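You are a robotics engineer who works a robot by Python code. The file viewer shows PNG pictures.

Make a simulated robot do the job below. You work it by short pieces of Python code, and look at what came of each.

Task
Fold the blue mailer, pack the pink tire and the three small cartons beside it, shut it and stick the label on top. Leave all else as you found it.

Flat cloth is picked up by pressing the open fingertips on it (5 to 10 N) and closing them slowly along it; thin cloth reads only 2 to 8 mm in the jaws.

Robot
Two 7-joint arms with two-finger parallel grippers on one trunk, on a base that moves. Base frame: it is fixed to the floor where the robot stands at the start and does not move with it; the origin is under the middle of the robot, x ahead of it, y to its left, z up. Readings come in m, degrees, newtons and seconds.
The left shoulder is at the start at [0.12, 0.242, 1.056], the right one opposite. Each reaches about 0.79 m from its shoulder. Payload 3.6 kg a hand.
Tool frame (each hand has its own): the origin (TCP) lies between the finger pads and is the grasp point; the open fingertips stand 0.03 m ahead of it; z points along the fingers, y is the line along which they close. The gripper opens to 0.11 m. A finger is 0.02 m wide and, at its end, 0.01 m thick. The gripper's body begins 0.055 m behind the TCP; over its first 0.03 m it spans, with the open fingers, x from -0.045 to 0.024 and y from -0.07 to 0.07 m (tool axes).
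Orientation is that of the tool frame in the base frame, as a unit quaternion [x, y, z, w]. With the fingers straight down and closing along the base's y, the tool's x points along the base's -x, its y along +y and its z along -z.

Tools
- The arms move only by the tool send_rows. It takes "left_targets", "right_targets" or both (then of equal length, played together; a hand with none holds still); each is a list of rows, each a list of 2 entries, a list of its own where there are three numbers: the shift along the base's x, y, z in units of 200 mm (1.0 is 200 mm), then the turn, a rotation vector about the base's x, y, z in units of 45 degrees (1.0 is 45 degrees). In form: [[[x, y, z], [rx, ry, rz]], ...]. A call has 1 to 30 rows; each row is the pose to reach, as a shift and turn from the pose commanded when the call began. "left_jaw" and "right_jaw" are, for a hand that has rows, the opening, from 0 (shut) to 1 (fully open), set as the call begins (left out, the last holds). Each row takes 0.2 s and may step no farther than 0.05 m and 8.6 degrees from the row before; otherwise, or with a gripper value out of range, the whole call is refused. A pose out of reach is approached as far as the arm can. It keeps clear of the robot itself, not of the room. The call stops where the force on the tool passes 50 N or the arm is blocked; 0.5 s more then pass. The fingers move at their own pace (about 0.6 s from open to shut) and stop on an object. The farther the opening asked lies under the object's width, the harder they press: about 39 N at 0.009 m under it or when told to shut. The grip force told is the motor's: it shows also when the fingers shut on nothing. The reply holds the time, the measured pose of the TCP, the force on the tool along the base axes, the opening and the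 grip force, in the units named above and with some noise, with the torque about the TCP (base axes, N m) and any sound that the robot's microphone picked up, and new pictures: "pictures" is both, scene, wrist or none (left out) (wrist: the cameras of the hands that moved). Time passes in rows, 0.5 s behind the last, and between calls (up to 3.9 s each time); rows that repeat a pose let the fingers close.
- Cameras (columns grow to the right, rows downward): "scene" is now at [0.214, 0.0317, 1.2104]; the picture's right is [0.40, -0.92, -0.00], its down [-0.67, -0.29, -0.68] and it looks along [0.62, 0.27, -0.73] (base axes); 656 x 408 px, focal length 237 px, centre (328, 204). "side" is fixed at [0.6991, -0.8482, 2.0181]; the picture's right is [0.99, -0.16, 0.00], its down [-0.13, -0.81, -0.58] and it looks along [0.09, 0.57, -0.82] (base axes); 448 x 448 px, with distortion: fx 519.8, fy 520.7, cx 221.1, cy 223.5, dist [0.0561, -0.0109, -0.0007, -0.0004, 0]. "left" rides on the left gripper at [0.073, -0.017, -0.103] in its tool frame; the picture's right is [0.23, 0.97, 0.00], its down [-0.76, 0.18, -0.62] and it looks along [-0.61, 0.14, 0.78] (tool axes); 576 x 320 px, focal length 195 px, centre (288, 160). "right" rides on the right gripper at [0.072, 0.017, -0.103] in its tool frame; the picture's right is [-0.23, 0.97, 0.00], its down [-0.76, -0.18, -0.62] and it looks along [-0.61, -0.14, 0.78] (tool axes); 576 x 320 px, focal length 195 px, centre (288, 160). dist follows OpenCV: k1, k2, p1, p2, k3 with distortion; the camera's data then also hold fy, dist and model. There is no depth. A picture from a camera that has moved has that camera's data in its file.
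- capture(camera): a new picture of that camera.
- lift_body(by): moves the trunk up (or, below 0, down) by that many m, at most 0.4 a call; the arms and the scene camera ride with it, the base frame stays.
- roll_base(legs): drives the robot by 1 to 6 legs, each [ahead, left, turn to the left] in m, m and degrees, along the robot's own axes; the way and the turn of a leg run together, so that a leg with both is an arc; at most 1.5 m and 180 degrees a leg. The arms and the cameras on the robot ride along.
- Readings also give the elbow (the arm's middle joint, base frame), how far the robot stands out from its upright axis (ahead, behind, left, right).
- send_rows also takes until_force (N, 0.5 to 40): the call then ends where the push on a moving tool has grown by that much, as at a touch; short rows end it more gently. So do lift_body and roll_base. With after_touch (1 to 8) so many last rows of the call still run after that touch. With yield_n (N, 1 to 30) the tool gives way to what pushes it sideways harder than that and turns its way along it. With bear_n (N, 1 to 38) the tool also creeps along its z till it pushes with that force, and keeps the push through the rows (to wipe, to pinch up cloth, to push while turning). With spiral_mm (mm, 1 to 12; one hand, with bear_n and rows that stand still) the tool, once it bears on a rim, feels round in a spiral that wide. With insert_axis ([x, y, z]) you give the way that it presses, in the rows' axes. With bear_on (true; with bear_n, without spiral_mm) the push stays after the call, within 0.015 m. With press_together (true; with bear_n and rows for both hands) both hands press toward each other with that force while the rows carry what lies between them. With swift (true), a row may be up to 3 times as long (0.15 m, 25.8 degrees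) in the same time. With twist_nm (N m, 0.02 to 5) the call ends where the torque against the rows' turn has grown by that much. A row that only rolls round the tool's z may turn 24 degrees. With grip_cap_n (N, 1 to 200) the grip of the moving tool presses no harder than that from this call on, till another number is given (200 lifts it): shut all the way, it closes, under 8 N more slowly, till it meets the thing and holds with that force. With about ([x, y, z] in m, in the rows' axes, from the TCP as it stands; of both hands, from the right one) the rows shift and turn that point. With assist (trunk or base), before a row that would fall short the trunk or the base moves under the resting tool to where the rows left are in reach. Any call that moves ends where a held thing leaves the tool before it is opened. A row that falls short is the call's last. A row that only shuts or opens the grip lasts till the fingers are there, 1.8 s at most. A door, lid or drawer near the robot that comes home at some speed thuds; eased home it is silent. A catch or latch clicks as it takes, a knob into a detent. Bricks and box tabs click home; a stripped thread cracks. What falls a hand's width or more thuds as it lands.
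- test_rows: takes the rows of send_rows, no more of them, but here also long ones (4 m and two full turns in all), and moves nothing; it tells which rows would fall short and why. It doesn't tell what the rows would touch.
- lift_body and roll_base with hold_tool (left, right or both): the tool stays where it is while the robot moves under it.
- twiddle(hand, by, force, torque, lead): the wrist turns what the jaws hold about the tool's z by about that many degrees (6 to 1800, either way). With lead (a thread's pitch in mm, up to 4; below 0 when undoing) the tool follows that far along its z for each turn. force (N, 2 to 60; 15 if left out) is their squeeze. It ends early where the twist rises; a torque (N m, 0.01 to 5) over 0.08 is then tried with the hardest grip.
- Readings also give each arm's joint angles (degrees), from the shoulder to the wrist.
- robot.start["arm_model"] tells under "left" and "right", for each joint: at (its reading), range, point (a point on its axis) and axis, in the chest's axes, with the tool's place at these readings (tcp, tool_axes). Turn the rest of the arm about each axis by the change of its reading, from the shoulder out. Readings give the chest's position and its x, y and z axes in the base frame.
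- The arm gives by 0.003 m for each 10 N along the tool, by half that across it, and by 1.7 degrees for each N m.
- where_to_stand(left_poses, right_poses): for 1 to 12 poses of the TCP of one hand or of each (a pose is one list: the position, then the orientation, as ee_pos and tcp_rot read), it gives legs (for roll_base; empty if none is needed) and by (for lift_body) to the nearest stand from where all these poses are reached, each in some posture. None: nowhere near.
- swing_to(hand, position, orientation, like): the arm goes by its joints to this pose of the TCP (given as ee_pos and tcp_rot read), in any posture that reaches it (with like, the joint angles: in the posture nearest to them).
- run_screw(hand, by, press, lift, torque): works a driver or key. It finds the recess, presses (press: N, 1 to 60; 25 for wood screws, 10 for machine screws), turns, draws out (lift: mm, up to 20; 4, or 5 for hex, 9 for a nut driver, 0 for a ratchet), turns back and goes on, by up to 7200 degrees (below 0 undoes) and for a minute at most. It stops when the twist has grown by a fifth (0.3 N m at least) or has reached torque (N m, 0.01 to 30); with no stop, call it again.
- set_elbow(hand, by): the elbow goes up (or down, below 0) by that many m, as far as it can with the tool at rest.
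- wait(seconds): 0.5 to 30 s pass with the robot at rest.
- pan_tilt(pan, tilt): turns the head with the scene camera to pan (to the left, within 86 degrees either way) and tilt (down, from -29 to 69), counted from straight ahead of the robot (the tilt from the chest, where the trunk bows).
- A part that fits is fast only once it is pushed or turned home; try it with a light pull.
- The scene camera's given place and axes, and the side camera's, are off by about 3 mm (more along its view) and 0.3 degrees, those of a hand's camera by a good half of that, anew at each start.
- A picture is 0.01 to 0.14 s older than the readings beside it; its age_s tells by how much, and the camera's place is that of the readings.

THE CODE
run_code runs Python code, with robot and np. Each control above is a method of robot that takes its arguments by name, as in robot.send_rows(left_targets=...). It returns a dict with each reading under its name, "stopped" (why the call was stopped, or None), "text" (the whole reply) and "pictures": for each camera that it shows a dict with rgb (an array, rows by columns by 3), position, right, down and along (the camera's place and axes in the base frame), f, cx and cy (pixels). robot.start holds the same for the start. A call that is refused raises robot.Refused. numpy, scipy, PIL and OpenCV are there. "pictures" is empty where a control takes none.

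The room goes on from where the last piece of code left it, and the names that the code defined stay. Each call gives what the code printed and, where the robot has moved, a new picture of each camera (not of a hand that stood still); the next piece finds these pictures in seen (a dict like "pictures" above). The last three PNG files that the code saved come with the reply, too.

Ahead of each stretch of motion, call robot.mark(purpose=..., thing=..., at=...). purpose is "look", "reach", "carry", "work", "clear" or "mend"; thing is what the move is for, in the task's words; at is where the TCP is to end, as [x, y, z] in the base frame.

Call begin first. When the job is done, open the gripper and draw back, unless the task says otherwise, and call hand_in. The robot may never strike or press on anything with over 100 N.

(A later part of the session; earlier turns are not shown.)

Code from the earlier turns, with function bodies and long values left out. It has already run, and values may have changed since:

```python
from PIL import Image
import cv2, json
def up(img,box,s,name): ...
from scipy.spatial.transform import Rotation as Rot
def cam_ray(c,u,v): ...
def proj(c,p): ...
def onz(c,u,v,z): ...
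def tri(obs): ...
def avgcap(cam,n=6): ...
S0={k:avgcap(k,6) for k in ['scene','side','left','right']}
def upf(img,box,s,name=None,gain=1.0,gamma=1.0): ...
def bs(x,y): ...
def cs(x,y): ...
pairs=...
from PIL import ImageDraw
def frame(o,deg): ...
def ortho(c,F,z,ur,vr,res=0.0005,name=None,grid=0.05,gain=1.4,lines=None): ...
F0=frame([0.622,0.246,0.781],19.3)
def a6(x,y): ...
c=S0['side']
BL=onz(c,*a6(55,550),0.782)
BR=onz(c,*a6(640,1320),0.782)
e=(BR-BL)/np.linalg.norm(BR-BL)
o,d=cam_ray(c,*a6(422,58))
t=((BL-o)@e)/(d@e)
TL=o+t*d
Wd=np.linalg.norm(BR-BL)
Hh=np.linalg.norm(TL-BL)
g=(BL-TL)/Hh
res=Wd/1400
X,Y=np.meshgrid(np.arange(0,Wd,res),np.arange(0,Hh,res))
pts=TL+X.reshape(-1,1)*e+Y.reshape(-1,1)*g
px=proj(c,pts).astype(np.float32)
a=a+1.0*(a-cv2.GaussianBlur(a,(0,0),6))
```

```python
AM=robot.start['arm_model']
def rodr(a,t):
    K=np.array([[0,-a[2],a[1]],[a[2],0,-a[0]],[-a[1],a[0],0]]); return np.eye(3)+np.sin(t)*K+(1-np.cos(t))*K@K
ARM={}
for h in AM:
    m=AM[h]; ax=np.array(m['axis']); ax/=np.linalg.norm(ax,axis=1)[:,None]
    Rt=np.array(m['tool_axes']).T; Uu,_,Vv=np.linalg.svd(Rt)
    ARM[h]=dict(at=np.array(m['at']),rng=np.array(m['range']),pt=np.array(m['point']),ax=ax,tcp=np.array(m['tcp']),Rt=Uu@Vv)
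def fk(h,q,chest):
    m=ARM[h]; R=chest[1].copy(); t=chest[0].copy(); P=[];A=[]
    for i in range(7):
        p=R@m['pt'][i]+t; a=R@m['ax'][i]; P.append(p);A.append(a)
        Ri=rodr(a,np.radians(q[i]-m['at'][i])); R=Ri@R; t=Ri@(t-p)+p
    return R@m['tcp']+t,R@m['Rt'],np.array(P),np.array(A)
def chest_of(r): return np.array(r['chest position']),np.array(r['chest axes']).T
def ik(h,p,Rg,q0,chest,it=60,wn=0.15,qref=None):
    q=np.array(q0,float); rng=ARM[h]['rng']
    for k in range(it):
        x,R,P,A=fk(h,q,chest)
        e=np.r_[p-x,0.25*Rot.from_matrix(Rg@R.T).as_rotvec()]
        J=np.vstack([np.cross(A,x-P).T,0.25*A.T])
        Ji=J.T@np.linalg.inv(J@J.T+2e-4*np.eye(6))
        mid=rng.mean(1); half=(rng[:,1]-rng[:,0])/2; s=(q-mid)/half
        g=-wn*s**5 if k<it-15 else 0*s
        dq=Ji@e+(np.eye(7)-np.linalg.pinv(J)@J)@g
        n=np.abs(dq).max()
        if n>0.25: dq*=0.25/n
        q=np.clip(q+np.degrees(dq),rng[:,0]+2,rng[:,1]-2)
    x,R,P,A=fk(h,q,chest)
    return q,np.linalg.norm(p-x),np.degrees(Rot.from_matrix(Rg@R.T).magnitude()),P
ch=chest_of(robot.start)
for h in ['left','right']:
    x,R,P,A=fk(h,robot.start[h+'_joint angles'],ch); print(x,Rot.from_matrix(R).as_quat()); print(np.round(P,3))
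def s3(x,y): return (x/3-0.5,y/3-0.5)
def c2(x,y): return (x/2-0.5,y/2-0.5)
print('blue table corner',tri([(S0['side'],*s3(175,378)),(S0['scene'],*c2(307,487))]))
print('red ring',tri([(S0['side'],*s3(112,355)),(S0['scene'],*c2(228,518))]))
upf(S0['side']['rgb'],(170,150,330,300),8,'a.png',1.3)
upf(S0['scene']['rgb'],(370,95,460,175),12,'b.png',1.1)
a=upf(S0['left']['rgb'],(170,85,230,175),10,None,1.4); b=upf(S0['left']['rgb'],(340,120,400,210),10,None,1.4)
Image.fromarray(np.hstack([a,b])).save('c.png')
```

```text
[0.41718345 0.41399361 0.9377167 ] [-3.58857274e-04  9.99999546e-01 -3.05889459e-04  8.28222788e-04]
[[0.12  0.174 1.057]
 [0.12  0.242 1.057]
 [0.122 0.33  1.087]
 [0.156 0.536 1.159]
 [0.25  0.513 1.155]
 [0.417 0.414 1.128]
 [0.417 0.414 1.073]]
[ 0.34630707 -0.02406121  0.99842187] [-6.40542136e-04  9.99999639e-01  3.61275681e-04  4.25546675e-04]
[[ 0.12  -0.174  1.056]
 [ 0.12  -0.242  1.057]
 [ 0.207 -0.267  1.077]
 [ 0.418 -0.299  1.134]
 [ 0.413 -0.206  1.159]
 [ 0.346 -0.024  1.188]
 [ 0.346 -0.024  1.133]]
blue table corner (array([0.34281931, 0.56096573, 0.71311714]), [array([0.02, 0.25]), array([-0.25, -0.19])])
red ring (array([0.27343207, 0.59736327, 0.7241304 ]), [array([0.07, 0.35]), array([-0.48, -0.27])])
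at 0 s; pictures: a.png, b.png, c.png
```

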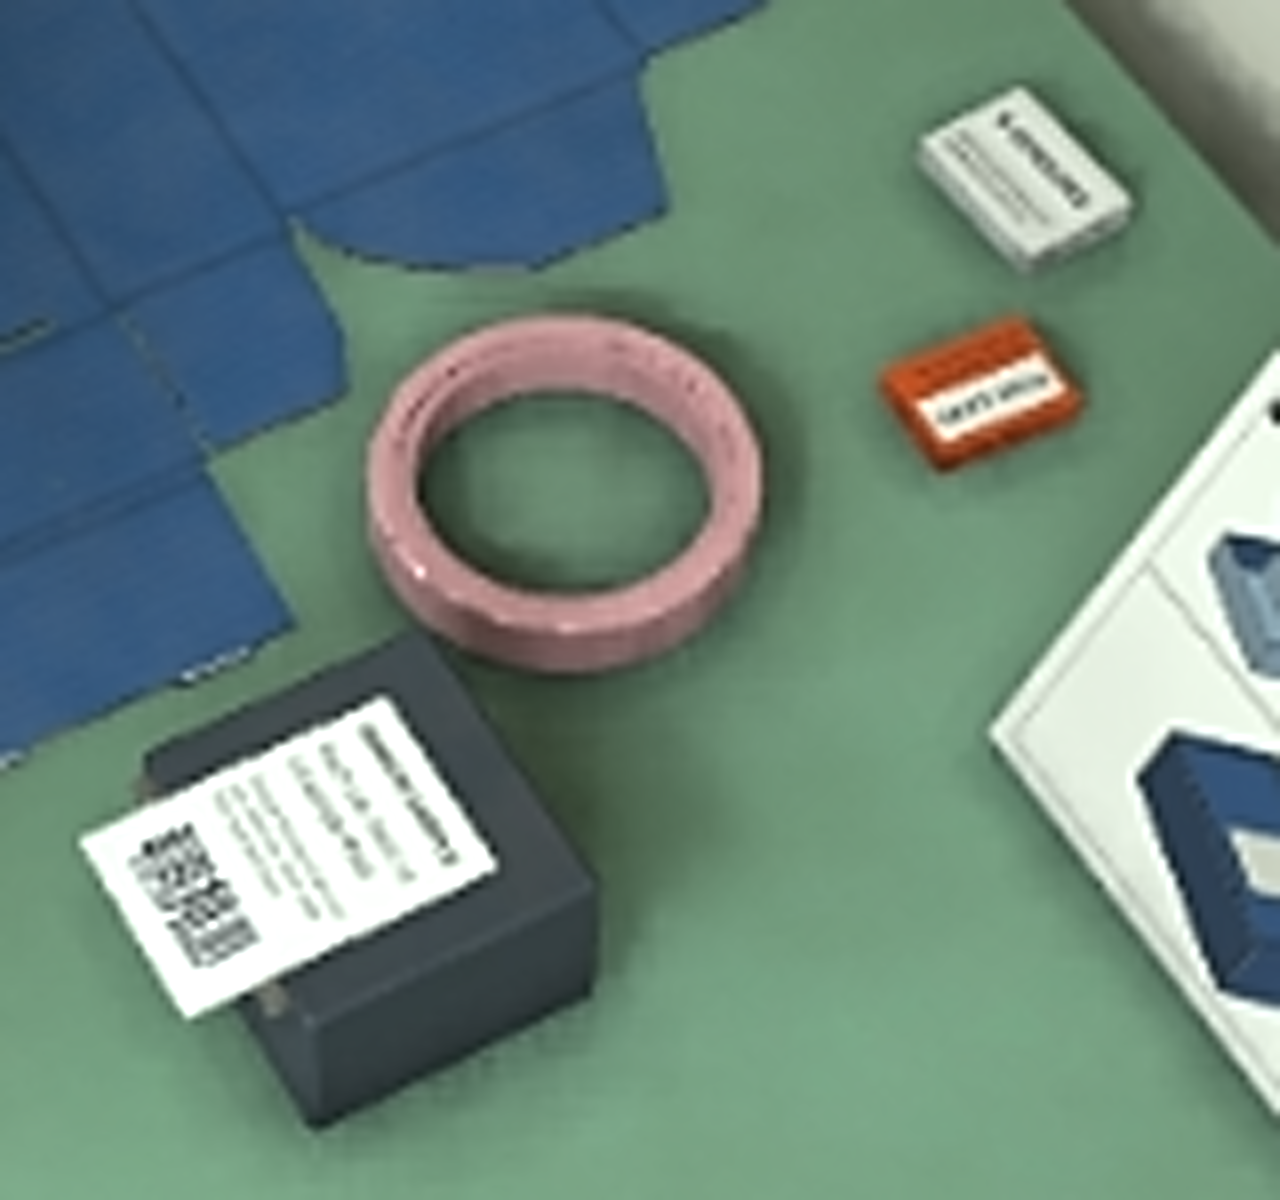

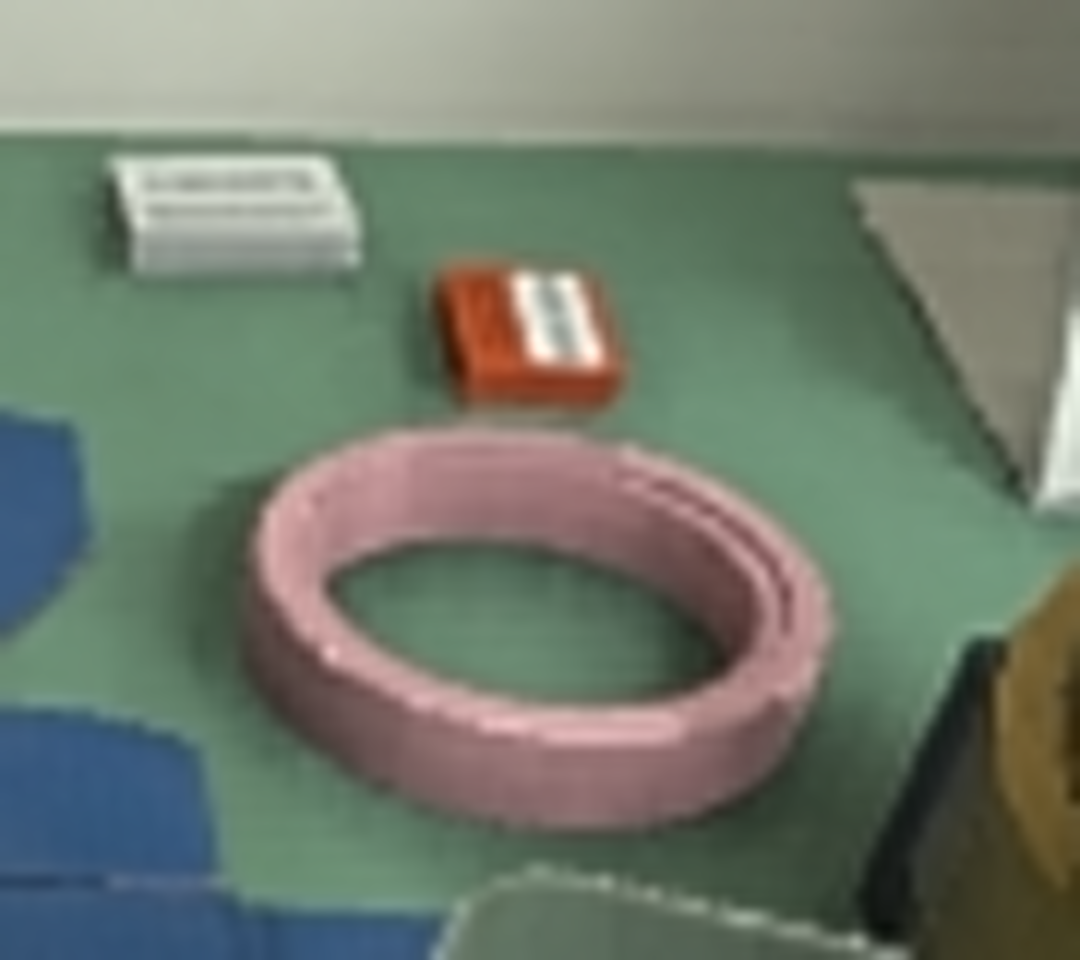

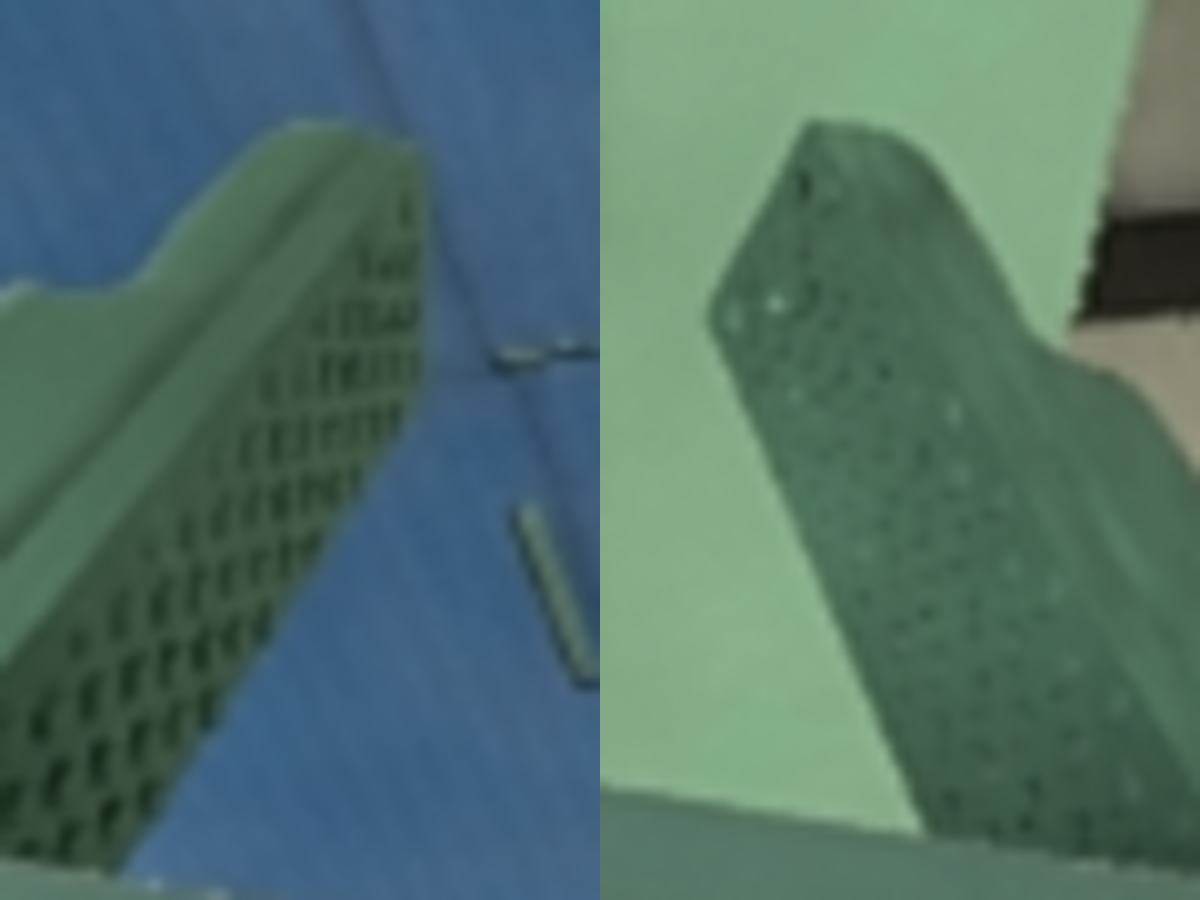

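```python
F=frame([0.6225,0.2445,0.780],19.75)
def W(p): return F[0]+F[1]@np.array(p,float)
def B(p): return (np.array(p,float)-F[0])@F[1]
def ori(z,x):
    z=np.array(z,float); z/=np.linalg.norm(z); x=np.array(x,float); x=x-z*(x@z); x/=np.linalg.norm(x)
    return np.stack([x,np.cross(z,x),z],1)
def cosd(a): return np.cos(np.radians(a))
def sind(a): return np.sin(np.radians(a))
def chest_at(u,v,dz=0,yaw=0):
    c0=chest_of(robot.start); Rz=Rot.from_euler('z',yaw,degrees=True).as_matrix()
    return np.array([u,v,-0.78+dz])+Rz@c0[0], Rz@c0[1]   # in box frame
def path_ik(h,poses,chest,q0,verbose=True):
    q=np.array(q0,float); out=[]
    for p,R in poses:
        q,ep,er,P=ik(h,np.array(p),R,q,chest); out.append((q.copy(),ep,er,P))
        if verbose: print(np.round(p,3),np.round(q).astype(int),'err %.3f %.1f'%(ep,er),'elb',np.round(P[3],2),'wr',np.round(P[5],2))
    return out
for su in [-0.58,-0.50]:
  for sx in [-1,1]:
    print('stand',su,'x',sx)
    poses=[]
    for th in [90,60,30,0,30,60,90,120,130]:
        d=np.array([-cosd(th),0,sind(th)]); poses.append((np.array([-0.085,-0.04,0.002])+d*0.096,ori(-d,[0,sx,0])))
    path_ik('right',poses,chest_at(su,0),robot.start['right_joint angles'])
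```

```text
stand -0.58 x -1
[-0.085 -0.04   0.098] [ 131   15 -118  102  -91   78 -170] err 0.001 45.4 elb [-0.17 -0.29  0.39] wr [-0.09 -0.04  0.29]
[-0.133 -0.04   0.085] [ 147    3 -129  130 -126   63 -158] err 0.000 0.0 elb [-0.21 -0.23  0.46] wr [-0.23 -0.04  0.25]
[-0.168 -0.04   0.05 ] [ 139  -21 -137  138 -162  107 -130] err 0.023 6.5 elb [-0.21 -0.11  0.41] wr [-0.32 -0.04  0.15]
[-0.181 -0.04   0.002] [ 115  -21 -145  121 -162  148 -130] err 0.109 47.9 elb [-0.17 -0.11  0.3 ] wr [-0.31 -0.02  0.06]
[-0.168 -0.04   0.05 ] [ 139  -21 -137  138 -162  107 -130] err 0.023 6.5 elb [-0.21 -0.11  0.41] wr [-0.32 -0.04  0.15]
[-0.133 -0.04   0.085] [ 147    3 -129  130 -126   63 -158] err 0.000 0.0 elb [-0.21 -0.23  0.46] wr [-0.23 -0.04  0.25]
[-0.085 -0.04   0.098] [ 131   14 -118  102  -91   78 -170] err 0.001 45.4 elb [-0.17 -0.29  0.39] wr [-0.09 -0.04  0.29]
[-0.037 -0.04   0.085] [ 114    5 -111   58  -90  119 -170] err 0.002 91.8 elb [-0.15 -0.24  0.31] wr [ 0.06 -0.04  0.25]
[-0.023 -0.04   0.076] [ 110   -5 -120   35  -90  138 -170] err 0.006 115.1 elb [-0.15 -0.19  0.28] wr [ 0.09 -0.04  0.22]
stand -0.58 x 1
[-0.085 -0.04   0.098] [ 117   19 -100  101 -112   98  -39] err 0.000 0.0 elb [-0.16 -0.32  0.33] wr [-0.09 -0.04  0.29]
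[-0.133 -0.04   0.085] [ 130   13 -116  130 -139   88    5] err 0.000 0.0 elb [-0.17 -0.29  0.39] wr [-0.23 -0.04  0.25]
[-0.168 -0.04   0.05 ] [ 139  -21 -137  138 -162  107   50] err 0.023 6.5 elb [-0.21 -0.11  0.41] wr [-0.32 -0.04  0.15]
[-0.181 -0.04   0.002] [ 115  -21 -145  121 -162  148   50] err 0.110 47.9 elb [-0.17 -0.11  0.3 ] wr [-0.31 -0.02  0.06]
[-0.168 -0.04   0.05 ] [ 139  -21 -137  138 -162  107   50] err 0.023 6.5 elb [-0.21 -0.11  0.41] wr [-0.32 -0.04  0.15]
[-0.133 -0.04   0.085] [ 131   13 -117  130 -138   86    7] err 0.000 0.0 elb [-0.17 -0.28  0.39] wr [-0.23 -0.04  0.25]
[-0.085 -0.04   0.098] [ 120   19 -104  101 -107   94  -38] err 0.000 0.0 elb [-0.16 -0.31  0.34] wr [-0.09 -0.04  0.29]
[-0.037 -0.04   0.085] [ 112    4 -108   56  -95  122  -83] err 0.000 0.0 elb [-0.15 -0.24  0.3 ] wr [ 0.06 -0.04  0.25]
[-0.023 -0.04   0.076] [ 107   -8 -117   27 -102  147 -114] err 0.000 0.0 elb [-0.15 -0.17  0.27] wr [ 0.1  -0.04  0.22]
stand -0.5 x -1
[-0.085 -0.04   0.098] [ 136   15 -117  119  -91   72 -170] err 0.000 28.4 elb [-0.11 -0.3   0.42] wr [-0.09 -0.04  0.29]
[-0.133 -0.04   0.085] [ 146   -1 -121  141 -130   75 -146] err 0.000 0.0 elb [-0.13 -0.21  0.46] wr [-0.23 -0.04  0.25]
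[-0.168 -0.04   0.05 ] [ 131  -21 -128  142 -162  130 -133] err 0.055 16.7 elb [-0.12 -0.11  0.38] wr [-0.29 -0.04  0.16]
[-0.181 -0.04   0.002] [ 106  -21 -145  123 -162  162 -132] err 0.137 55.8 elb [-0.09 -0.11  0.25] wr [-0.27 -0.02  0.04]
[-0.168 -0.04   0.05 ] [ 131  -21 -128  142 -162  130 -133] err 0.055 16.7 elb [-0.12 -0.11  0.38] wr [-0.29 -0.04  0.16]
[-0.133 -0.04   0.085] [ 146   -1 -120  141 -130   75 -147] err 0.000 0.0 elb [-0.13 -0.21  0.46] wr [-0.23 -0.04  0.25]
[-0.085 -0.04   0.098] [ 136   15 -118  119  -91   72 -170] err 0.000 28.4 elb [-0.11 -0.3   0.42] wr [-0.09 -0.04  0.29]
[-0.037 -0.04   0.085] [ 113   15 -104   85  -90  109 -170] err 0.001 69.2 elb [-0.07 -0.29  0.3 ] wr [ 0.06 -0.04  0.25]
[-0.023 -0.04   0.076] [ 109   10 -105   72  -90  121 -170] err 0.002 82.8 elb [-0.07 -0.27  0.28] wr [ 0.1  -0.04  0.22]
stand -0.5 x 1
[-0.085 -0.04   0.098] [ 117   21  -98  118 -113   98  -24] err 0.000 0.0 elb [-0.08 -0.33  0.33] wr [-0.09 -0.04  0.29]
[-0.133 -0.04   0.085] [ 134    5 -114  141 -138   92   22] err 0.000 0.0 elb [-0.1  -0.24  0.41] wr [-0.23 -0.04  0.25]
[-0.168 -0.04   0.05 ] [ 131  -21 -128  142 -162  130   47] err 0.055 16.7 elb [-0.12 -0.11  0.38] wr [-0.29 -0.04  0.16]
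[-0.181 -0.04   0.002] [ 106  -21 -145  123 -162  162   48] err 0.137 55.8 elb [-0.09 -0.11  0.25] wr [-0.27 -0.02  0.04]
[-0.168 -0.04   0.05 ] [ 131  -21 -128  142 -162  130   47] err 0.055 16.7 elb [-0.12 -0.11  0.38] wr [-0.29 -0.04  0.16]
[-0.133 -0.04   0.085] [ 134    5 -114  141 -138   92   22] err 0.000 0.0 elb [-0.1  -0.24  0.41] wr [-0.23 -0.04  0.25]
[-0.085 -0.04   0.098] [ 121   20 -103  118 -108   92  -22] err 0.000 0.0 elb [-0.09 -0.32  0.35] wr [-0.09 -0.04  0.29]
[-0.037 -0.04   0.085] [ 112   15 -103   85  -91  111  -60] err 0.000 0.0 elb [-0.07 -0.29  0.3 ] wr [ 0.06 -0.04  0.25]
[-0.023 -0.04   0.076] [ 109   10 -106   71  -89  121  -74] err 0.000 0.0 elb [-0.07 -0.27  0.28] wr [ 0.1  -0.04  0.22]
at 0 s; pictures: none, as the robot has not moved
```

```python
from scipy.spatial.transform import Slerp
LAST=robot.start
CMD={}
def meas(h,r=None):
    r=r or LAST
    return B(r[h+'_ee_pos']), F[1].T@Rot.from_quat(r[h+'_tcp_rot']).as_matrix()
def sync(h,r=None,comp=True):
    r=r or LAST
    p,R=meas(h,r); f=np.array(r[h+'_ft_force'])@F[1]
    if comp and np.linalg.norm(f)>2:
        z=R[:,2]; fz=z*(f@z); p=p-fz*0.0003-(f-fz)*0.00015
    CMD[h]=(p,R)
for h in ['left','right']: sync(h)
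def tipP(tip,R,off=(0,0,0.03)): return (np.array(tip,float)-R@np.array(off,float),R)
def rotm(ax,deg): return Rot.from_rotvec(np.array(ax,float)/np.linalg.norm(ax)*np.radians(deg)).as_matrix()
DOWN=ori([0,0,-1],[-1,0,0])
def tool(pitch=0,roll=0,yaw=0):
    # yaw about vertical first, then lean: pitch>0 points the fingers away from the robot, roll>0 points them to the left
    return rotm([1,0,0],roll)@rotm([0,1,0],-pitch)@rotm([0,0,1],yaw)@DOWN
def dense(start,wps,blend=0.0):
    Ps=[start[0]];Rs=[start[1]]
    for p,R in wps:
        p0,R0=Ps[-1],Rs[-1]; p=np.array(p,float); rv=Rot.from_matrix(R@R0.T).as_rotvec()
        n=max(1,int(np.ceil(max(np.linalg.norm(p-p0)/0.001,np.linalg.norm(rv)/0.004))))
        for k in range(1,n+1):
            Ps.append(p0+(p-p0)*k/n); Rs.append(Rot.from_rotvec(rv*k/n).as_matrix()@R0)
    Ps=np.array(Ps); Q=Rot.from_matrix(np.array(Rs)).as_quat()
    for i in range(1,len(Q)):
        if Q[i]@Q[i-1]<0: Q[i]=-Q[i]
    m=int(blend/0.001)
    if m>1:
        P2=Ps.copy();Q2=Q.copy()
        for i in range(len(Ps)):
            w=min(m,i,len(Ps)-1-i); P2[i]=Ps[i-w:i+w+1].mean(0); Q2[i]=Q[i-w:i+w+1].mean(0)
        Ps,Q=P2,Q2/np.linalg.norm(Q2,axis=1)[:,None]
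    return Ps,Q
def plan(h,wps,step=0.035,dang=6.5,blend=0.0,n=None,ease=True,start=None):
    Ps,Q=dense(start or CMD[h],wps,blend); Rr=Rot.from_quat(Q)
    ds=np.maximum(np.linalg.norm(np.diff(Ps,axis=0),axis=1)/step,np.degrees((Rr[1:]*Rr[:-1].inv()).magnitude())/dang)+1e-9
    s=np.r_[0,np.cumsum(ds)]
    if n is None: n=int(np.ceil(s[-1]+(1.2 if ease else 0)))
    n=max(n,1); w=np.ones(n)
    if ease and n>=3: w[0]=0.5;w[-1]=0.4
    t=np.cumsum(w)/w.sum()*s[-1]
    out=[]
    for x in t:
        p=np.array([np.interp(x,s,Ps[:,k]) for k in range(3)]); q=np.array([np.interp(x,s,Q[:,k]) for k in range(4)])
        out.append((p,Rot.from_quat(q).as_matrix()))
    return out
def rows_of(h,poses,start=None):
    p0,R0=start or CMD[h]
    return [[(F[1]@(p-p0)/0.2).tolist(),(F[1]@Rot.from_matrix(R@R0.T).as_rotvec()/(np.pi/4)).tolist()] for p,R in poses]
def show(r=None,hands=('left','right')):
    r=r or LAST
    for h in hands:
        p,R=meas(h,r)
        print(h,'tip',np.round((p+0.03*R[:,2])*1000,1),'z',np.round(R[:,2],2),'x',np.round(R[:,0],2),'F',np.round(np.array(r[h+'_ft_force'])@F[1],2),'M',np.round(np.array(r[h+'_moment'])@F[1],3),'gap %.1f'%(1000*r[h+'_finger_gap']),'grip',r[h+'_gripper_force'],'q',np.round(r[h+'_joint angles']).astype(int),'dcmd',np.round((p-CMD[h][0])*1000,1))
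    skip=('time','left_','right_','trunk','robot x','stands','chest','head')
    ex=[l for l in r['text'].split('\n') if not l.startswith(skip)]
    print('t',r['time'],'stopped',r['stopped'],ex)
def pad(L,R_):
    n=max(len(L or []),len(R_ or []))
    f=lambda a: None if not a else list(a)+[a[-1]]*(n-len(a))
    return f(L),f(R_)
def send(L=None,R=None,lj=None,rj=None,quiet=False,**kw):
    global LAST
    L,R=pad(L,R); a=dict(kw)
    if L: a['left_targets']=rows_of('left',L)
    if R: a['right_targets']=rows_of('right',R)
    if lj is not None: a['left_jaw']=float(np.clip(lj/0.11,0,1))
    if rj is not None: a['right_jaw']=float(np.clip(rj/0.11,0,1))
    r=robot.send_rows(**a); LAST=r
    for h,X in (('left',L),('right',R)):
        if X:
            if r['stopped'] or any(k in kw for k in ('bear_n','yield_n')): sync(h,r)
            else: CMD[h]=X[-1]
    if not quiet: show(r,[h for h,X in (('left',L),('right',R))])
    return r
def test(L=None,R=None):
    L,R=pad(L,R); a={}
    if L: a['left_targets']=rows_of('left',L)
    if R: a['right_targets']=rows_of('right',R)
    r=robot.test_rows(**a); print(len(L or R),r['text'] if 'text' in r else r)
def mark(purpose,thing,pose): robot.mark(purpose=purpose,thing=thing,at=[float(x) for x in W(pose[0])])
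def chestB(r=None):
    c=chest_of(r or LAST); return B(c[0]),F[1].T@c[1]
def chk(h,poses,every=1,chest=None,q0=None):
    o=path_ik(h,poses,chest or chestB(),q0 if q0 is not None else LAST[h+'_joint angles'],False)
    for i,((p,R),(q,ep,er,P)) in enumerate(zip(poses,o)):
        if i%every==0 or i==len(poses)-1 or ep>0.002 or er>1: print(i,np.round(p*1000).astype(int),np.round(q).astype(int),'err %.3f %.1f'%(ep,er),'elb',np.round(P[3],2),'wr',np.round(P[5],2))
    return o[-1][0]
show()
R45=tool(pitch=45)
EDGE=(-0.010,0,0.03)   # leading edge of the fingertips when pitched forward
Lp=plan('left',[tipP([0.02,0.055,0.05],tool()),tipP([0.02,0.055,0.012],tool())],blend=0.03)
Rp=plan('right',[tipP([-0.20,-0.07,0.03],R45,EDGE),tipP([-0.178,-0.07,-0.013],R45,EDGE)],blend=0.03)
chk('left',Lp,3); chk('right',Rp,3); test(Lp,Rp)
```

```text
left tip [-134.2  228.3  127.1] z [-0. -0. -1.] x [-0.94  0.33  0.  ] F [-0.64 -0.3  -0.1 ] M [-0.026 -0.012  0.03 ] gap 109.9 grip 0.1 q [ 12 109   6 120 138 -98  61] dcmd [0. 0. 0.]
right tip [-349.8 -160.   187.5] z [-0.  0. -1.] x [-0.94  0.34  0.  ] F [0.03 0.09 0.3 ] M [ 0.003  0.009 -0.03 ] gap 109.9 grip 0.0 q [ 120   16  -74  122 -111  122 -112] dcmd [0. 0. 0.]
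t 0.0 stopped None []
0 [-124  217  152] [  4 112  12 118 137 -94  61] err 0.000 0.0 elb [-0.33  0.42  0.39] wr [-0.12  0.22  0.34]
3 [-66 152 123] [-29 122  38 105 134 -87  69] err 0.000 0.0 elb [-0.25  0.36  0.39] wr [-0.07  0.15  0.31]
6 [-7 86 94] [-47 135  51  88 135 -85  74] err 0.000 0.0 elb [-0.2   0.29  0.36] wr [-0.01  0.09  0.28]
9 [20 55 42] [-58 142  54  76 133 -81  73] err 0.000 0.0 elb [-0.18  0.24  0.33] wr [0.02 0.05 0.23]
0 [-342 -154  206] [ 131   17  -87  123  -99  103 -107] err 0.000 0.0 elb [-0.4  -0.44  0.41] wr [-0.35 -0.15  0.4 ]
3 [-294 -119  138] [ 133    6 -101  125 -119   87  -94] err 0.000 0.0 elb [-0.37 -0.39  0.41] wr [-0.36 -0.11  0.32]
6 [-246  -83   70] [ 130   -9 -116  121 -146   82  -78] err 0.000 0.0 elb [-0.35 -0.31  0.39] wr [-0.36 -0.08  0.22]
9 [-206  -70    1] [ 119  -15 -126  110 -162   81  -75] err 0.000 0.0 elb [-0.33 -0.29  0.33] wr [-0.34 -0.07  0.14]
10 every row is in reach
at 0 s; pictures: scene, side
```

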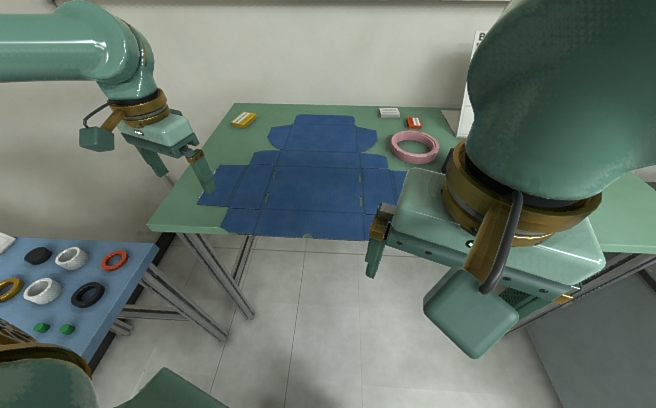

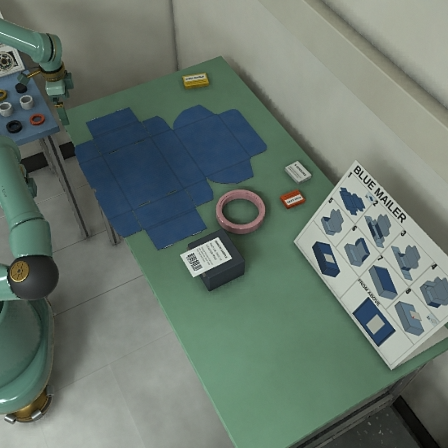

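```python
rs=np.random.RandomState(0)
def allsol(h,p,R,chest,n=24):
    rng=ARM[h]['rng']; S=[]
    for k in range(n):
        q0=np.array([rs.uniform(40,150),rs.uniform(0,70),rs.uniform(-130,-20),rs.uniform(50,130),rs.uniform(-160,160),rs.uniform(-150,150),rs.uniform(-160,160)])
        q,ep,er,P=ik(h,np.array(p),R,q0,chest,it=70)
        if ep<0.001 and er<0.5 and q[1]<90 and q[2]<20:
            mg=np.min(np.minimum(q-rng[:,0],rng[:,1]-q)); S.append((mg,q,P))
    out={}
    for mg,q,P in S:
        k='+' if q[5]>0 else '-'
        if k not in out or mg>out[k][0]: out[k]=(mg,q,P)
    return out
def rep(name,h,pose,chest):
    o=allsol(h,pose[0],pose[1],chest)
    print(name, ' | '.join('%s m%d %s e%s'%(k,o[k][0],np.round(o[k][1]).astype(int),np.round(o[k][2][3],2)) for k in sorted(o)))
ch=chest_at(-0.50,0)
for name,tp,R in [('hold',[0.02,0.055,0],tool()),('hold tilt',[-0.01,0.055,0],tool(pitch=30)),('side',[0,0.29,0],tool()),('side roll',[0,0.15,0.1],tool(roll=-45)),('side roll out',[0,0.11,0.03],tool(roll=35)),('ear',[0.07,0.17,0.05],tool(roll=-30)),('yaw90',[0,0.1,0.05],tool(yaw=90)),('yaw-90',[0,0.1,0.05],tool(yaw=-90)),('lid top',[0.08,0.05,0.27],tool(pitch=30)),('lid side',[0.05,0.13,0.18],tool(roll=-60)),('front',[-0.09,0.03,0.08],tool(pitch=45)),('far',[0.25,0.05,0.0],tool(pitch=15))]:
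    rep(name,'left',tipP(tp,R),ch)
```

```text
hold + m41 [ 111   19 -106   96 -114   90 -131] e[-0.08  0.32  0.29] | - m43 [  98   21  -90   96  116 -107  109] e[-0.08  0.33  0.23]
hold tilt + m19 [ 128   11 -128  125 -144   76  -77] e[-0.08  0.28  0.37] | - m19 [  88   24  -90  124   83 -120  138] e[-0.1   0.34  0.18]
side + m18 [ 116   58 -113  111 -116   88 -154] e[-0.19  0.49  0.3 ] | - m32 [  89   59  -79  111  115 -109   86] e[-0.2   0.5   0.23]
side roll + m13 [  86   61  -68  112  -88   76 -158] e[-0.21  0.5   0.22] | - m32 [ 66  53 -42 112 131 -92  75] e[-0.21  0.48  0.16]
side roll out + m22 [ 124    1 -124   90 -113  112 -137] e[-0.08  0.22  0.36] | - m23 [ 120    3 -119   90  140 -120  122] e[-0.07  0.23  0.33]
ear + m8 [ 102   49  -90   94  -92   79 -163] e[-0.16  0.46  0.26] | - m39 [  77   43  -53   94  124 -104   75] e[-0.16  0.44  0.17]
yaw90 + m37 [ 114   29 -100  107 -116   98  -44] e[-0.1   0.37  0.31] | - m21 [  94   29  -76  107  126 -125 -150] e[-0.1   0.37  0.22]
yaw-90 + m37 [ 110   30  -96  107 -120  103  134] e[-0.1   0.37  0.29] | - m37 [ 105   30  -89  107  124 -110   22] e[-0.1   0.37  0.27]
lid top + m27 [ 143   20 -101   98 -115   97 -133] e[-0.13  0.32  0.45] | - m39 [ 131   20  -86   98  122 -113  114] e[-0.11  0.32  0.4 ]
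lid side + m7 [  74   47  -40   98  -91   90 -165] e[-0.18  0.46  0.17] | - m24 [ 69  42 -32  98 140 -97  74] e[-0.17  0.44  0.15]
front + m2 [ 142   -5 -119  141 -147   97  -58] e[-0.12  0.19  0.44]
far
at 0 s; pictures: none, as the robot has not moved
```

```python
pose=tipP([0.0,0.065,0.075],tool())
o=allsol('left',pose[0],pose[1],chestB()); print({k:(np.round(o[k][1]),np.round(o[k][2][3],2)) for k in o})
qg=o['-'][1]; q0=np.array(LAST['left_joint angles'])
for t in np.linspace(0,1,9):
    x,R,P,A=fk('left',q0+(qg-q0)*t,chestB()); print(np.round(x+0.03*R[:,2],3),np.round(R[:,2],2),np.round(P[3],2))
```

```text
{'+': (array([ 121.,   46., -110.,   84., -109.,   99., -155.]), array([-0.19,  0.28,  0.33])), '-': (array([ 105.,   47.,  -84.,   84.,  127., -116.,   95.]), array([-0.18,  0.29,  0.27]))}
[-0.136  0.229  0.128] [ 0. -0. -1.] [-0.34  0.43  0.38]
[-0.123  0.249  0.112] [ 0.   -0.09 -1.  ] [-0.35  0.45  0.34]
[-0.111  0.252  0.088] [-0.02 -0.18 -0.98] [-0.35  0.45  0.3 ]
[-0.097  0.236  0.064] [-0.04 -0.25 -0.97] [-0.33  0.45  0.26]
[-0.081  0.206  0.045] [-0.08 -0.29 -0.95] [-0.3   0.43  0.23]
[-0.064  0.167  0.034] [-0.11 -0.28 -0.95] [-0.27  0.4   0.22]
[-0.045  0.127  0.035] [-0.12 -0.23 -0.97] [-0.24  0.37  0.22]
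[-0.024  0.091  0.048] [-0.08 -0.13 -0.99] [-0.21  0.33  0.24]
[-0.     0.065  0.075] [-0. -0. -1.] [-0.18  0.29  0.27]
at 0 s; pictures: none, as the robot has not moved
```

```python
def swing(h,pose,like=None):
    global LAST
    kw=dict(hand=h,position=[float(x) for x in W(pose[0])],orientation=[float(x) for x in Rot.from_matrix(F[1]@pose[1]).as_quat()])
    if like is not None: kw['like']=[float(x) for x in like]
    LAST=robot.swing_to(**kw); CMD[h]=pose
    if LAST['stopped']: sync(h)
    show(LAST,[h])
pose=tipP([-0.005,0.07,0.09],tool())
hold=tipP([0.02,0.055,0.0],tool())
mark('reach','blue mailer (hold its floor)',hold)
swing('left',pose,qg)
C1={'left':avgcap('left',3)}
R40=tool(pitch=40)
Lp=plan('left',[tipP([0.02,0.055,0.035],tool()),tipP([0.02,0.055,0.012],tool())],blend=0.02,n=10)
Rp=plan('right',[tipP([-0.205,-0.07,0.03],R40,EDGE),tipP([-0.185,-0.07,-0.010],R40,EDGE)],blend=0.03,n=10)
mark('reach','blue mailer front wall',Rp[-1])
send(Lp,Rp,lj=0.07,rj=0.0)
```

```text
left tip [-4.8 70.9 90.6] z [ 0.  0. -1.] x [-1. -0.  0.] F [-0.15  0.48 -0.2 ] M [ 0.009 -0.003  0.   ] gap 109.9 grip 0.1 q [ 107   49  -84   86  130 -118   97] dcmd [0.2 0.9 0.6]
t 3.8 stopped None []
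left tip [18.  54.3 12.1] z [-0.  0. -1.] x [-1. -0.  0.] F [ 0.68 -0.77 -0.1 ] M [-0.01  -0.028  0.01 ] gap 70.1 grip 0.0 q [  97   43  -83   77  118 -108   88] dcmd [-1.9 -0.7  0.1]
right tip [-192.1  -72.3  -16.3] z [ 0.64 -0.   -0.76] x [-0.76 -0.   -0.64] F [0.44 0.05 1.2 ] M [-0.015  0.016  0.03 ] gap 0.0 grip 27.6 q [ 112   -9 -118  110 -161   87  -89] dcmd [ 0.5 -2.2  0. ]
t 6.4 stopped None ["left joints allow a turn about the tool's z of: [270.0, -90.0]", "right joints allow a turn about the tool's z of: [260.0, -110.0]"]
at 6 s; pictures: scene, right, left, side
```

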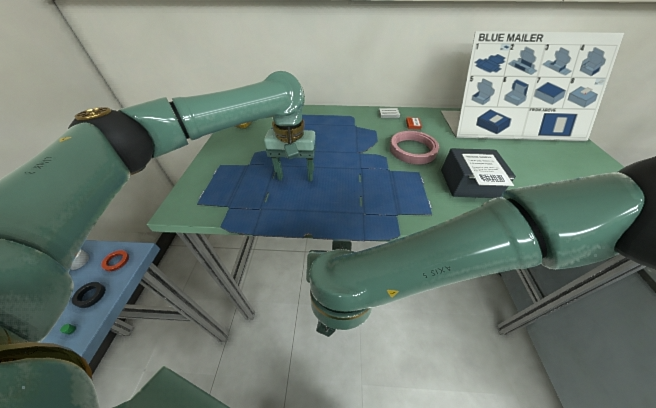

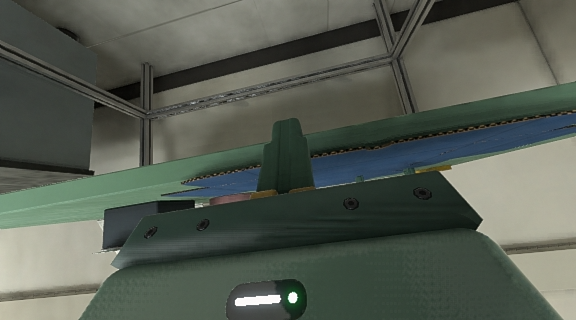

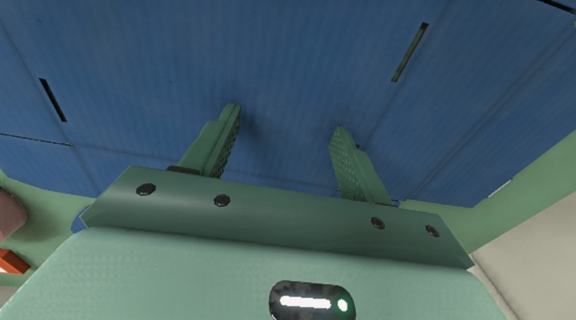

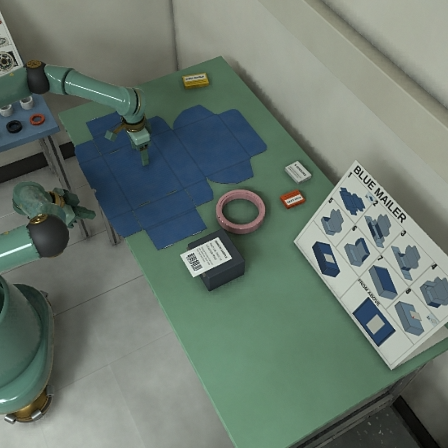

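```python
C2={k:avgcap(k,4) for k in ['left','right','scene']}
r=robot.capture(camera='left'); print(r.keys()); 
upf(C2['right']['rgb'],(150,85,576,225),3,'a.png',1.6)
ortho(C1['left'],F,0.002,(-0.17,0.2),(-0.31,0.31),0.00045,'b.png')
upf(C2['scene']['rgb'],(430,20,630,210),6,'c.png',1.0);
print(B(C2['right']['position']),B(C2['left']['position']))
```

```text
dict_keys(['stopped', 'text', 'taken', 'pictures'])
[-0.33535312 -0.05512101  0.0372    ] [-0.05258905  0.03641266  0.1447    ]
at 6 s; pictures: a.png, b.png, c.png
```

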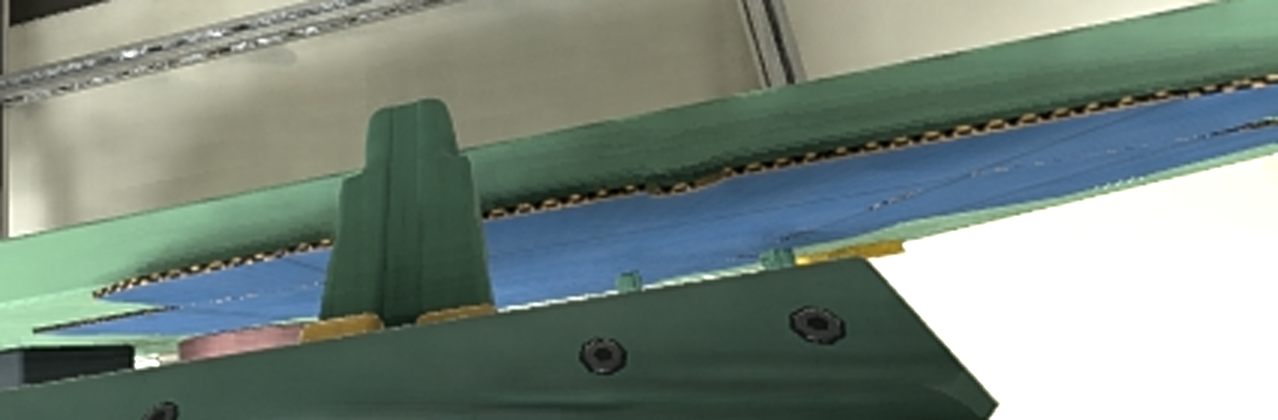

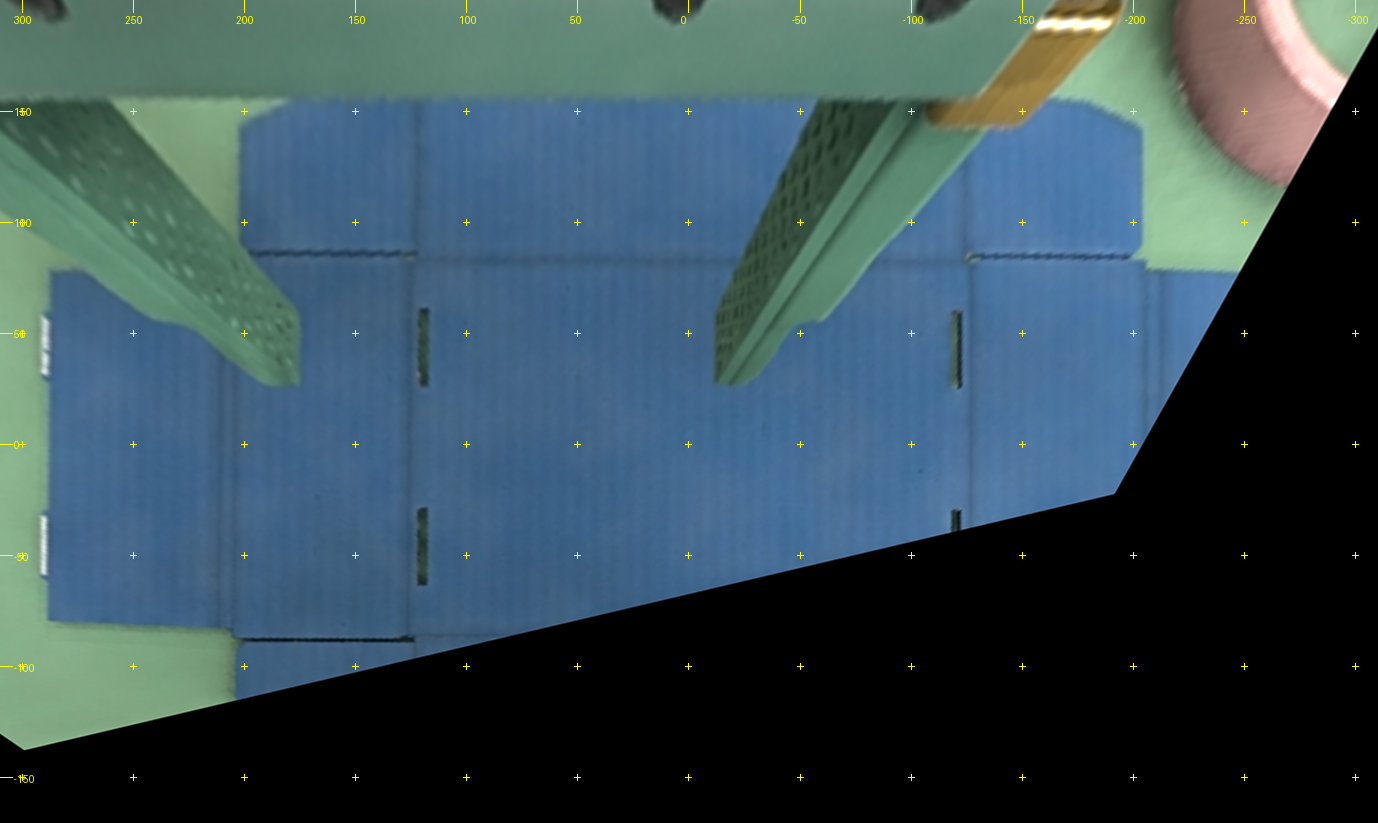

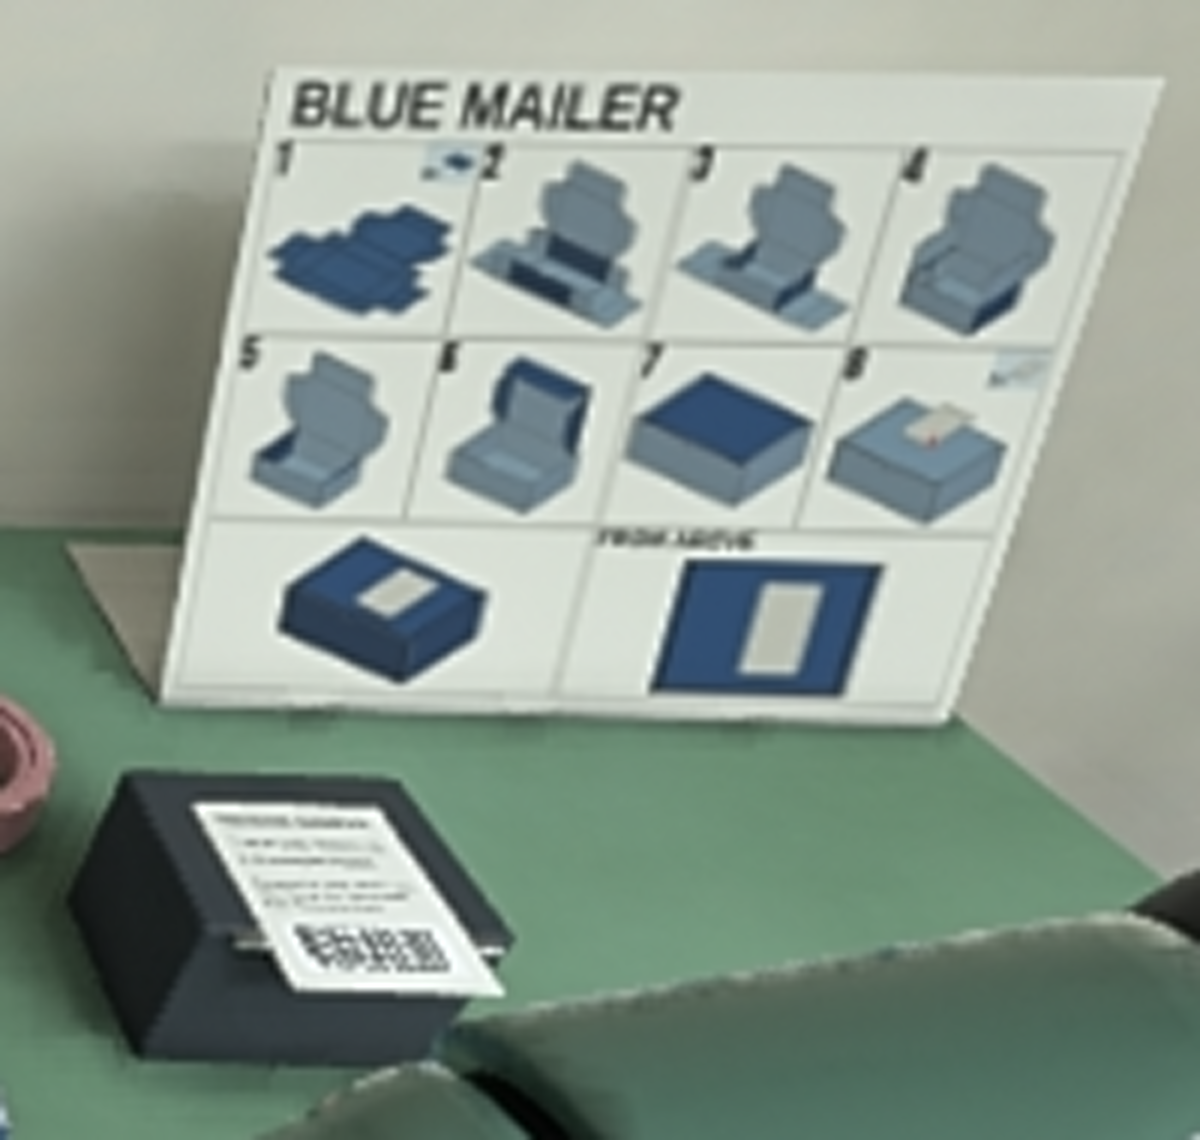

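```python
def onplane(c,px,py,n,d):
    o,r=cam_ray(c,px,py); o=B(o); r=r@F[1]; n=np.array(n,float); return o+r*(d-o@n)/(r@n)
c=C2['right']
for x,y in [(520,206),(520,215),(900,143),(900,152)]:
    print(np.round(onplane(c,150+x/3-0.5,85+y/3-0.5,[1,0,0],-0.164)*1000,1))
Lp=plan('left',[tipP([0.02,0.055,-0.004],tool())],step=0.003,ease=False)
mark('work','blue mailer (hold its floor down)',hold)
send(Lp,until_force=6);
```

```text
[-164.   -48.4   -0.2]
[-164.   -48.9    2.5]
[-164.    54.1    1.2]
[-164.    53.4    3.6]
left tip [19.1 54.4  3.5] z [ 0.  0. -1.] x [-1. -0.  0.] F [-0.14 -0.38  2.1 ] M [ 0.028 -0.042 -0.03 ] gap 70.1 grip 0.0 q [  96   43  -83   76  117 -107   87] dcmd [-0.  -0.1  0.6]
right tip [-192.2  -72.3  -16.2] z [ 0.64 -0.   -0.76] x [-0.76 -0.   -0.64] F [ 0.62 -0.65  0.7 ] M [0.026 0.012 0.   ] gap 0.0 grip 27.4 q [ 112   -9 -118  110 -161   87  -89] dcmd [ 0.4 -2.3  0.1]
t 8.2 stopped stopped in row 6 (left hand): the force on the tool changed by as much as was asked; the commanded pose now lies on the row's line, as far along as the tool got ["left joints allow a turn about the tool's z of: [270.0, -90.0]", "stopped in row 6 (left hand): the force on the tool changed by as much as was asked; the commanded pose now lies on the row's line, as far along as the tool got"]
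at 8 s; pictures: scene, left, side
```

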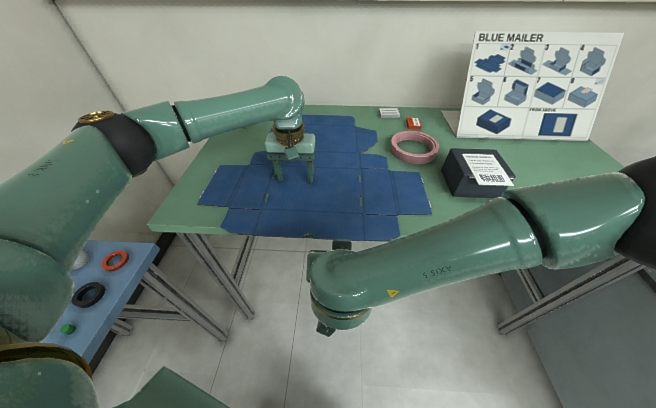

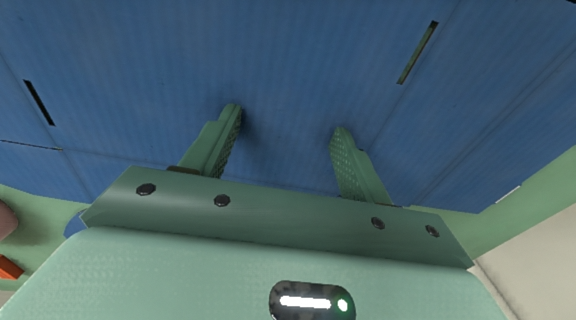

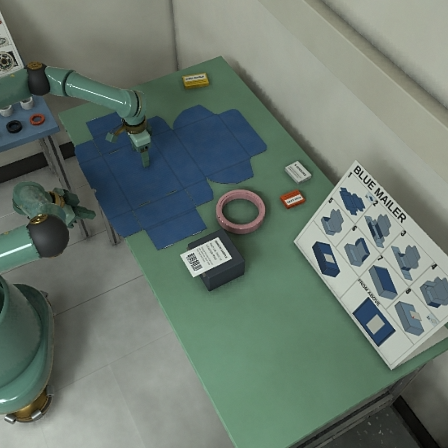

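```python
def fw(phi,r=0.070,v=-0.07): return tipP([-0.086-r*cosd(phi),v,0.002+r*sind(phi)],R40,EDGE)
Lh=(CMD['left'][0]+np.array([0,0,-0.003]),CMD['left'][1])
Rp=plan('right',[fw(-13,0.074)]+[fw(a,0.070 if a<30 else 0.070-0.005*(a-30)/80) for a in range(-5,111,5)],step=0.012,blend=0.004)
Rp=Rp+[Rp[-1]]*4
mark('work','blue mailer front wall',Rp[-1])
send([Lh],Rp); print(len(Rp)); print(LAST['text'])
```

```text
left tip [19.  54.6  3.4] z [ 0. -0. -1.] x [-1. -0. -0.] F [ 0.26 -1.05  6.5 ] M [-0.01  -0.028  0.01 ] gap 70.0 grip 0.1 q [  96   43  -83   76  117 -107   87] dcmd [-0.2  0.1  3.5]
right tip [-72.1 -71.1  58.7] z [ 0.64 -0.   -0.76] x [-0.76 -0.   -0.64] F [-3.15  0.39  1.9 ] M [-0.009  0.035  0.02 ] gap 0.0 grip 27.5 q [ 116   -8 -109   86 -143   75 -112] dcmd [-0.7 -1.1  2. ]
t 12.2 stopped None ["left joints allow a turn about the tool's z of: [270.0, -90.0]", "right joints allow a turn about the tool's z of: [300.0, -80.0]"]
20
time: 12.2
left_ee_pos: [0.6219, 0.3023, 0.8134]
left_tcp_rot: [-0.173, 0.985, 0.0, 0.001]
left_ft_force: [0.6, -0.9, 6.5]
left_mean force: [2.19, -0.43, 6.54]
left_moment: [0.0, -0.03, 0.01]
left_finger_gap: 0.07
left_gripper_force: 0.1
left_joint angles: [96.0, 43.2, -82.8, 76.3, 116.6, -106.9, 86.7]
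left_elbow: [0.3659, 0.4324, 1.0172]
right_ee_pos: [0.5605, 0.1467, 0.8616]
right_tcp_rot: [-0.163, 0.925, 0.058, 0.338]
right_ft_force: [-3.1, -0.7, 1.9]
right_mean force: [-3.23, -1.51, 1.27]
right_moment: [-0.02, 0.03, 0.02]
right_finger_gap: 0.0
right_gripper_force: 27.5
right_joint angles: [116.0, -8.5, -109.2, 86.5, -142.6, 74.7, -111.8]
right_elbow: [0.4223, -0.1706, 1.0963]
left joints allow a turn about the tool's z of: [270.0, -90.0]
right joints allow a turn about the tool's z of: [300.0, -80.0]
trunk travel left (down, up): [-0.176, 0.587]
robot x, y, heading: [0.0009, 0.0005, 0.0]
stands out: [0.678, 0.304, 0.502, 0.303]
chest position: [0.1008, -0.0007, 1.0615]
chest axes: [[0.9597, 0.0001, -0.2812], [0.0, 1.0, 0.0003], [0.2812, -0.0003, 0.9597]]
head pan, tilt: [23.3, 47.3]
at 12 s; pictures: scene, right, side
```

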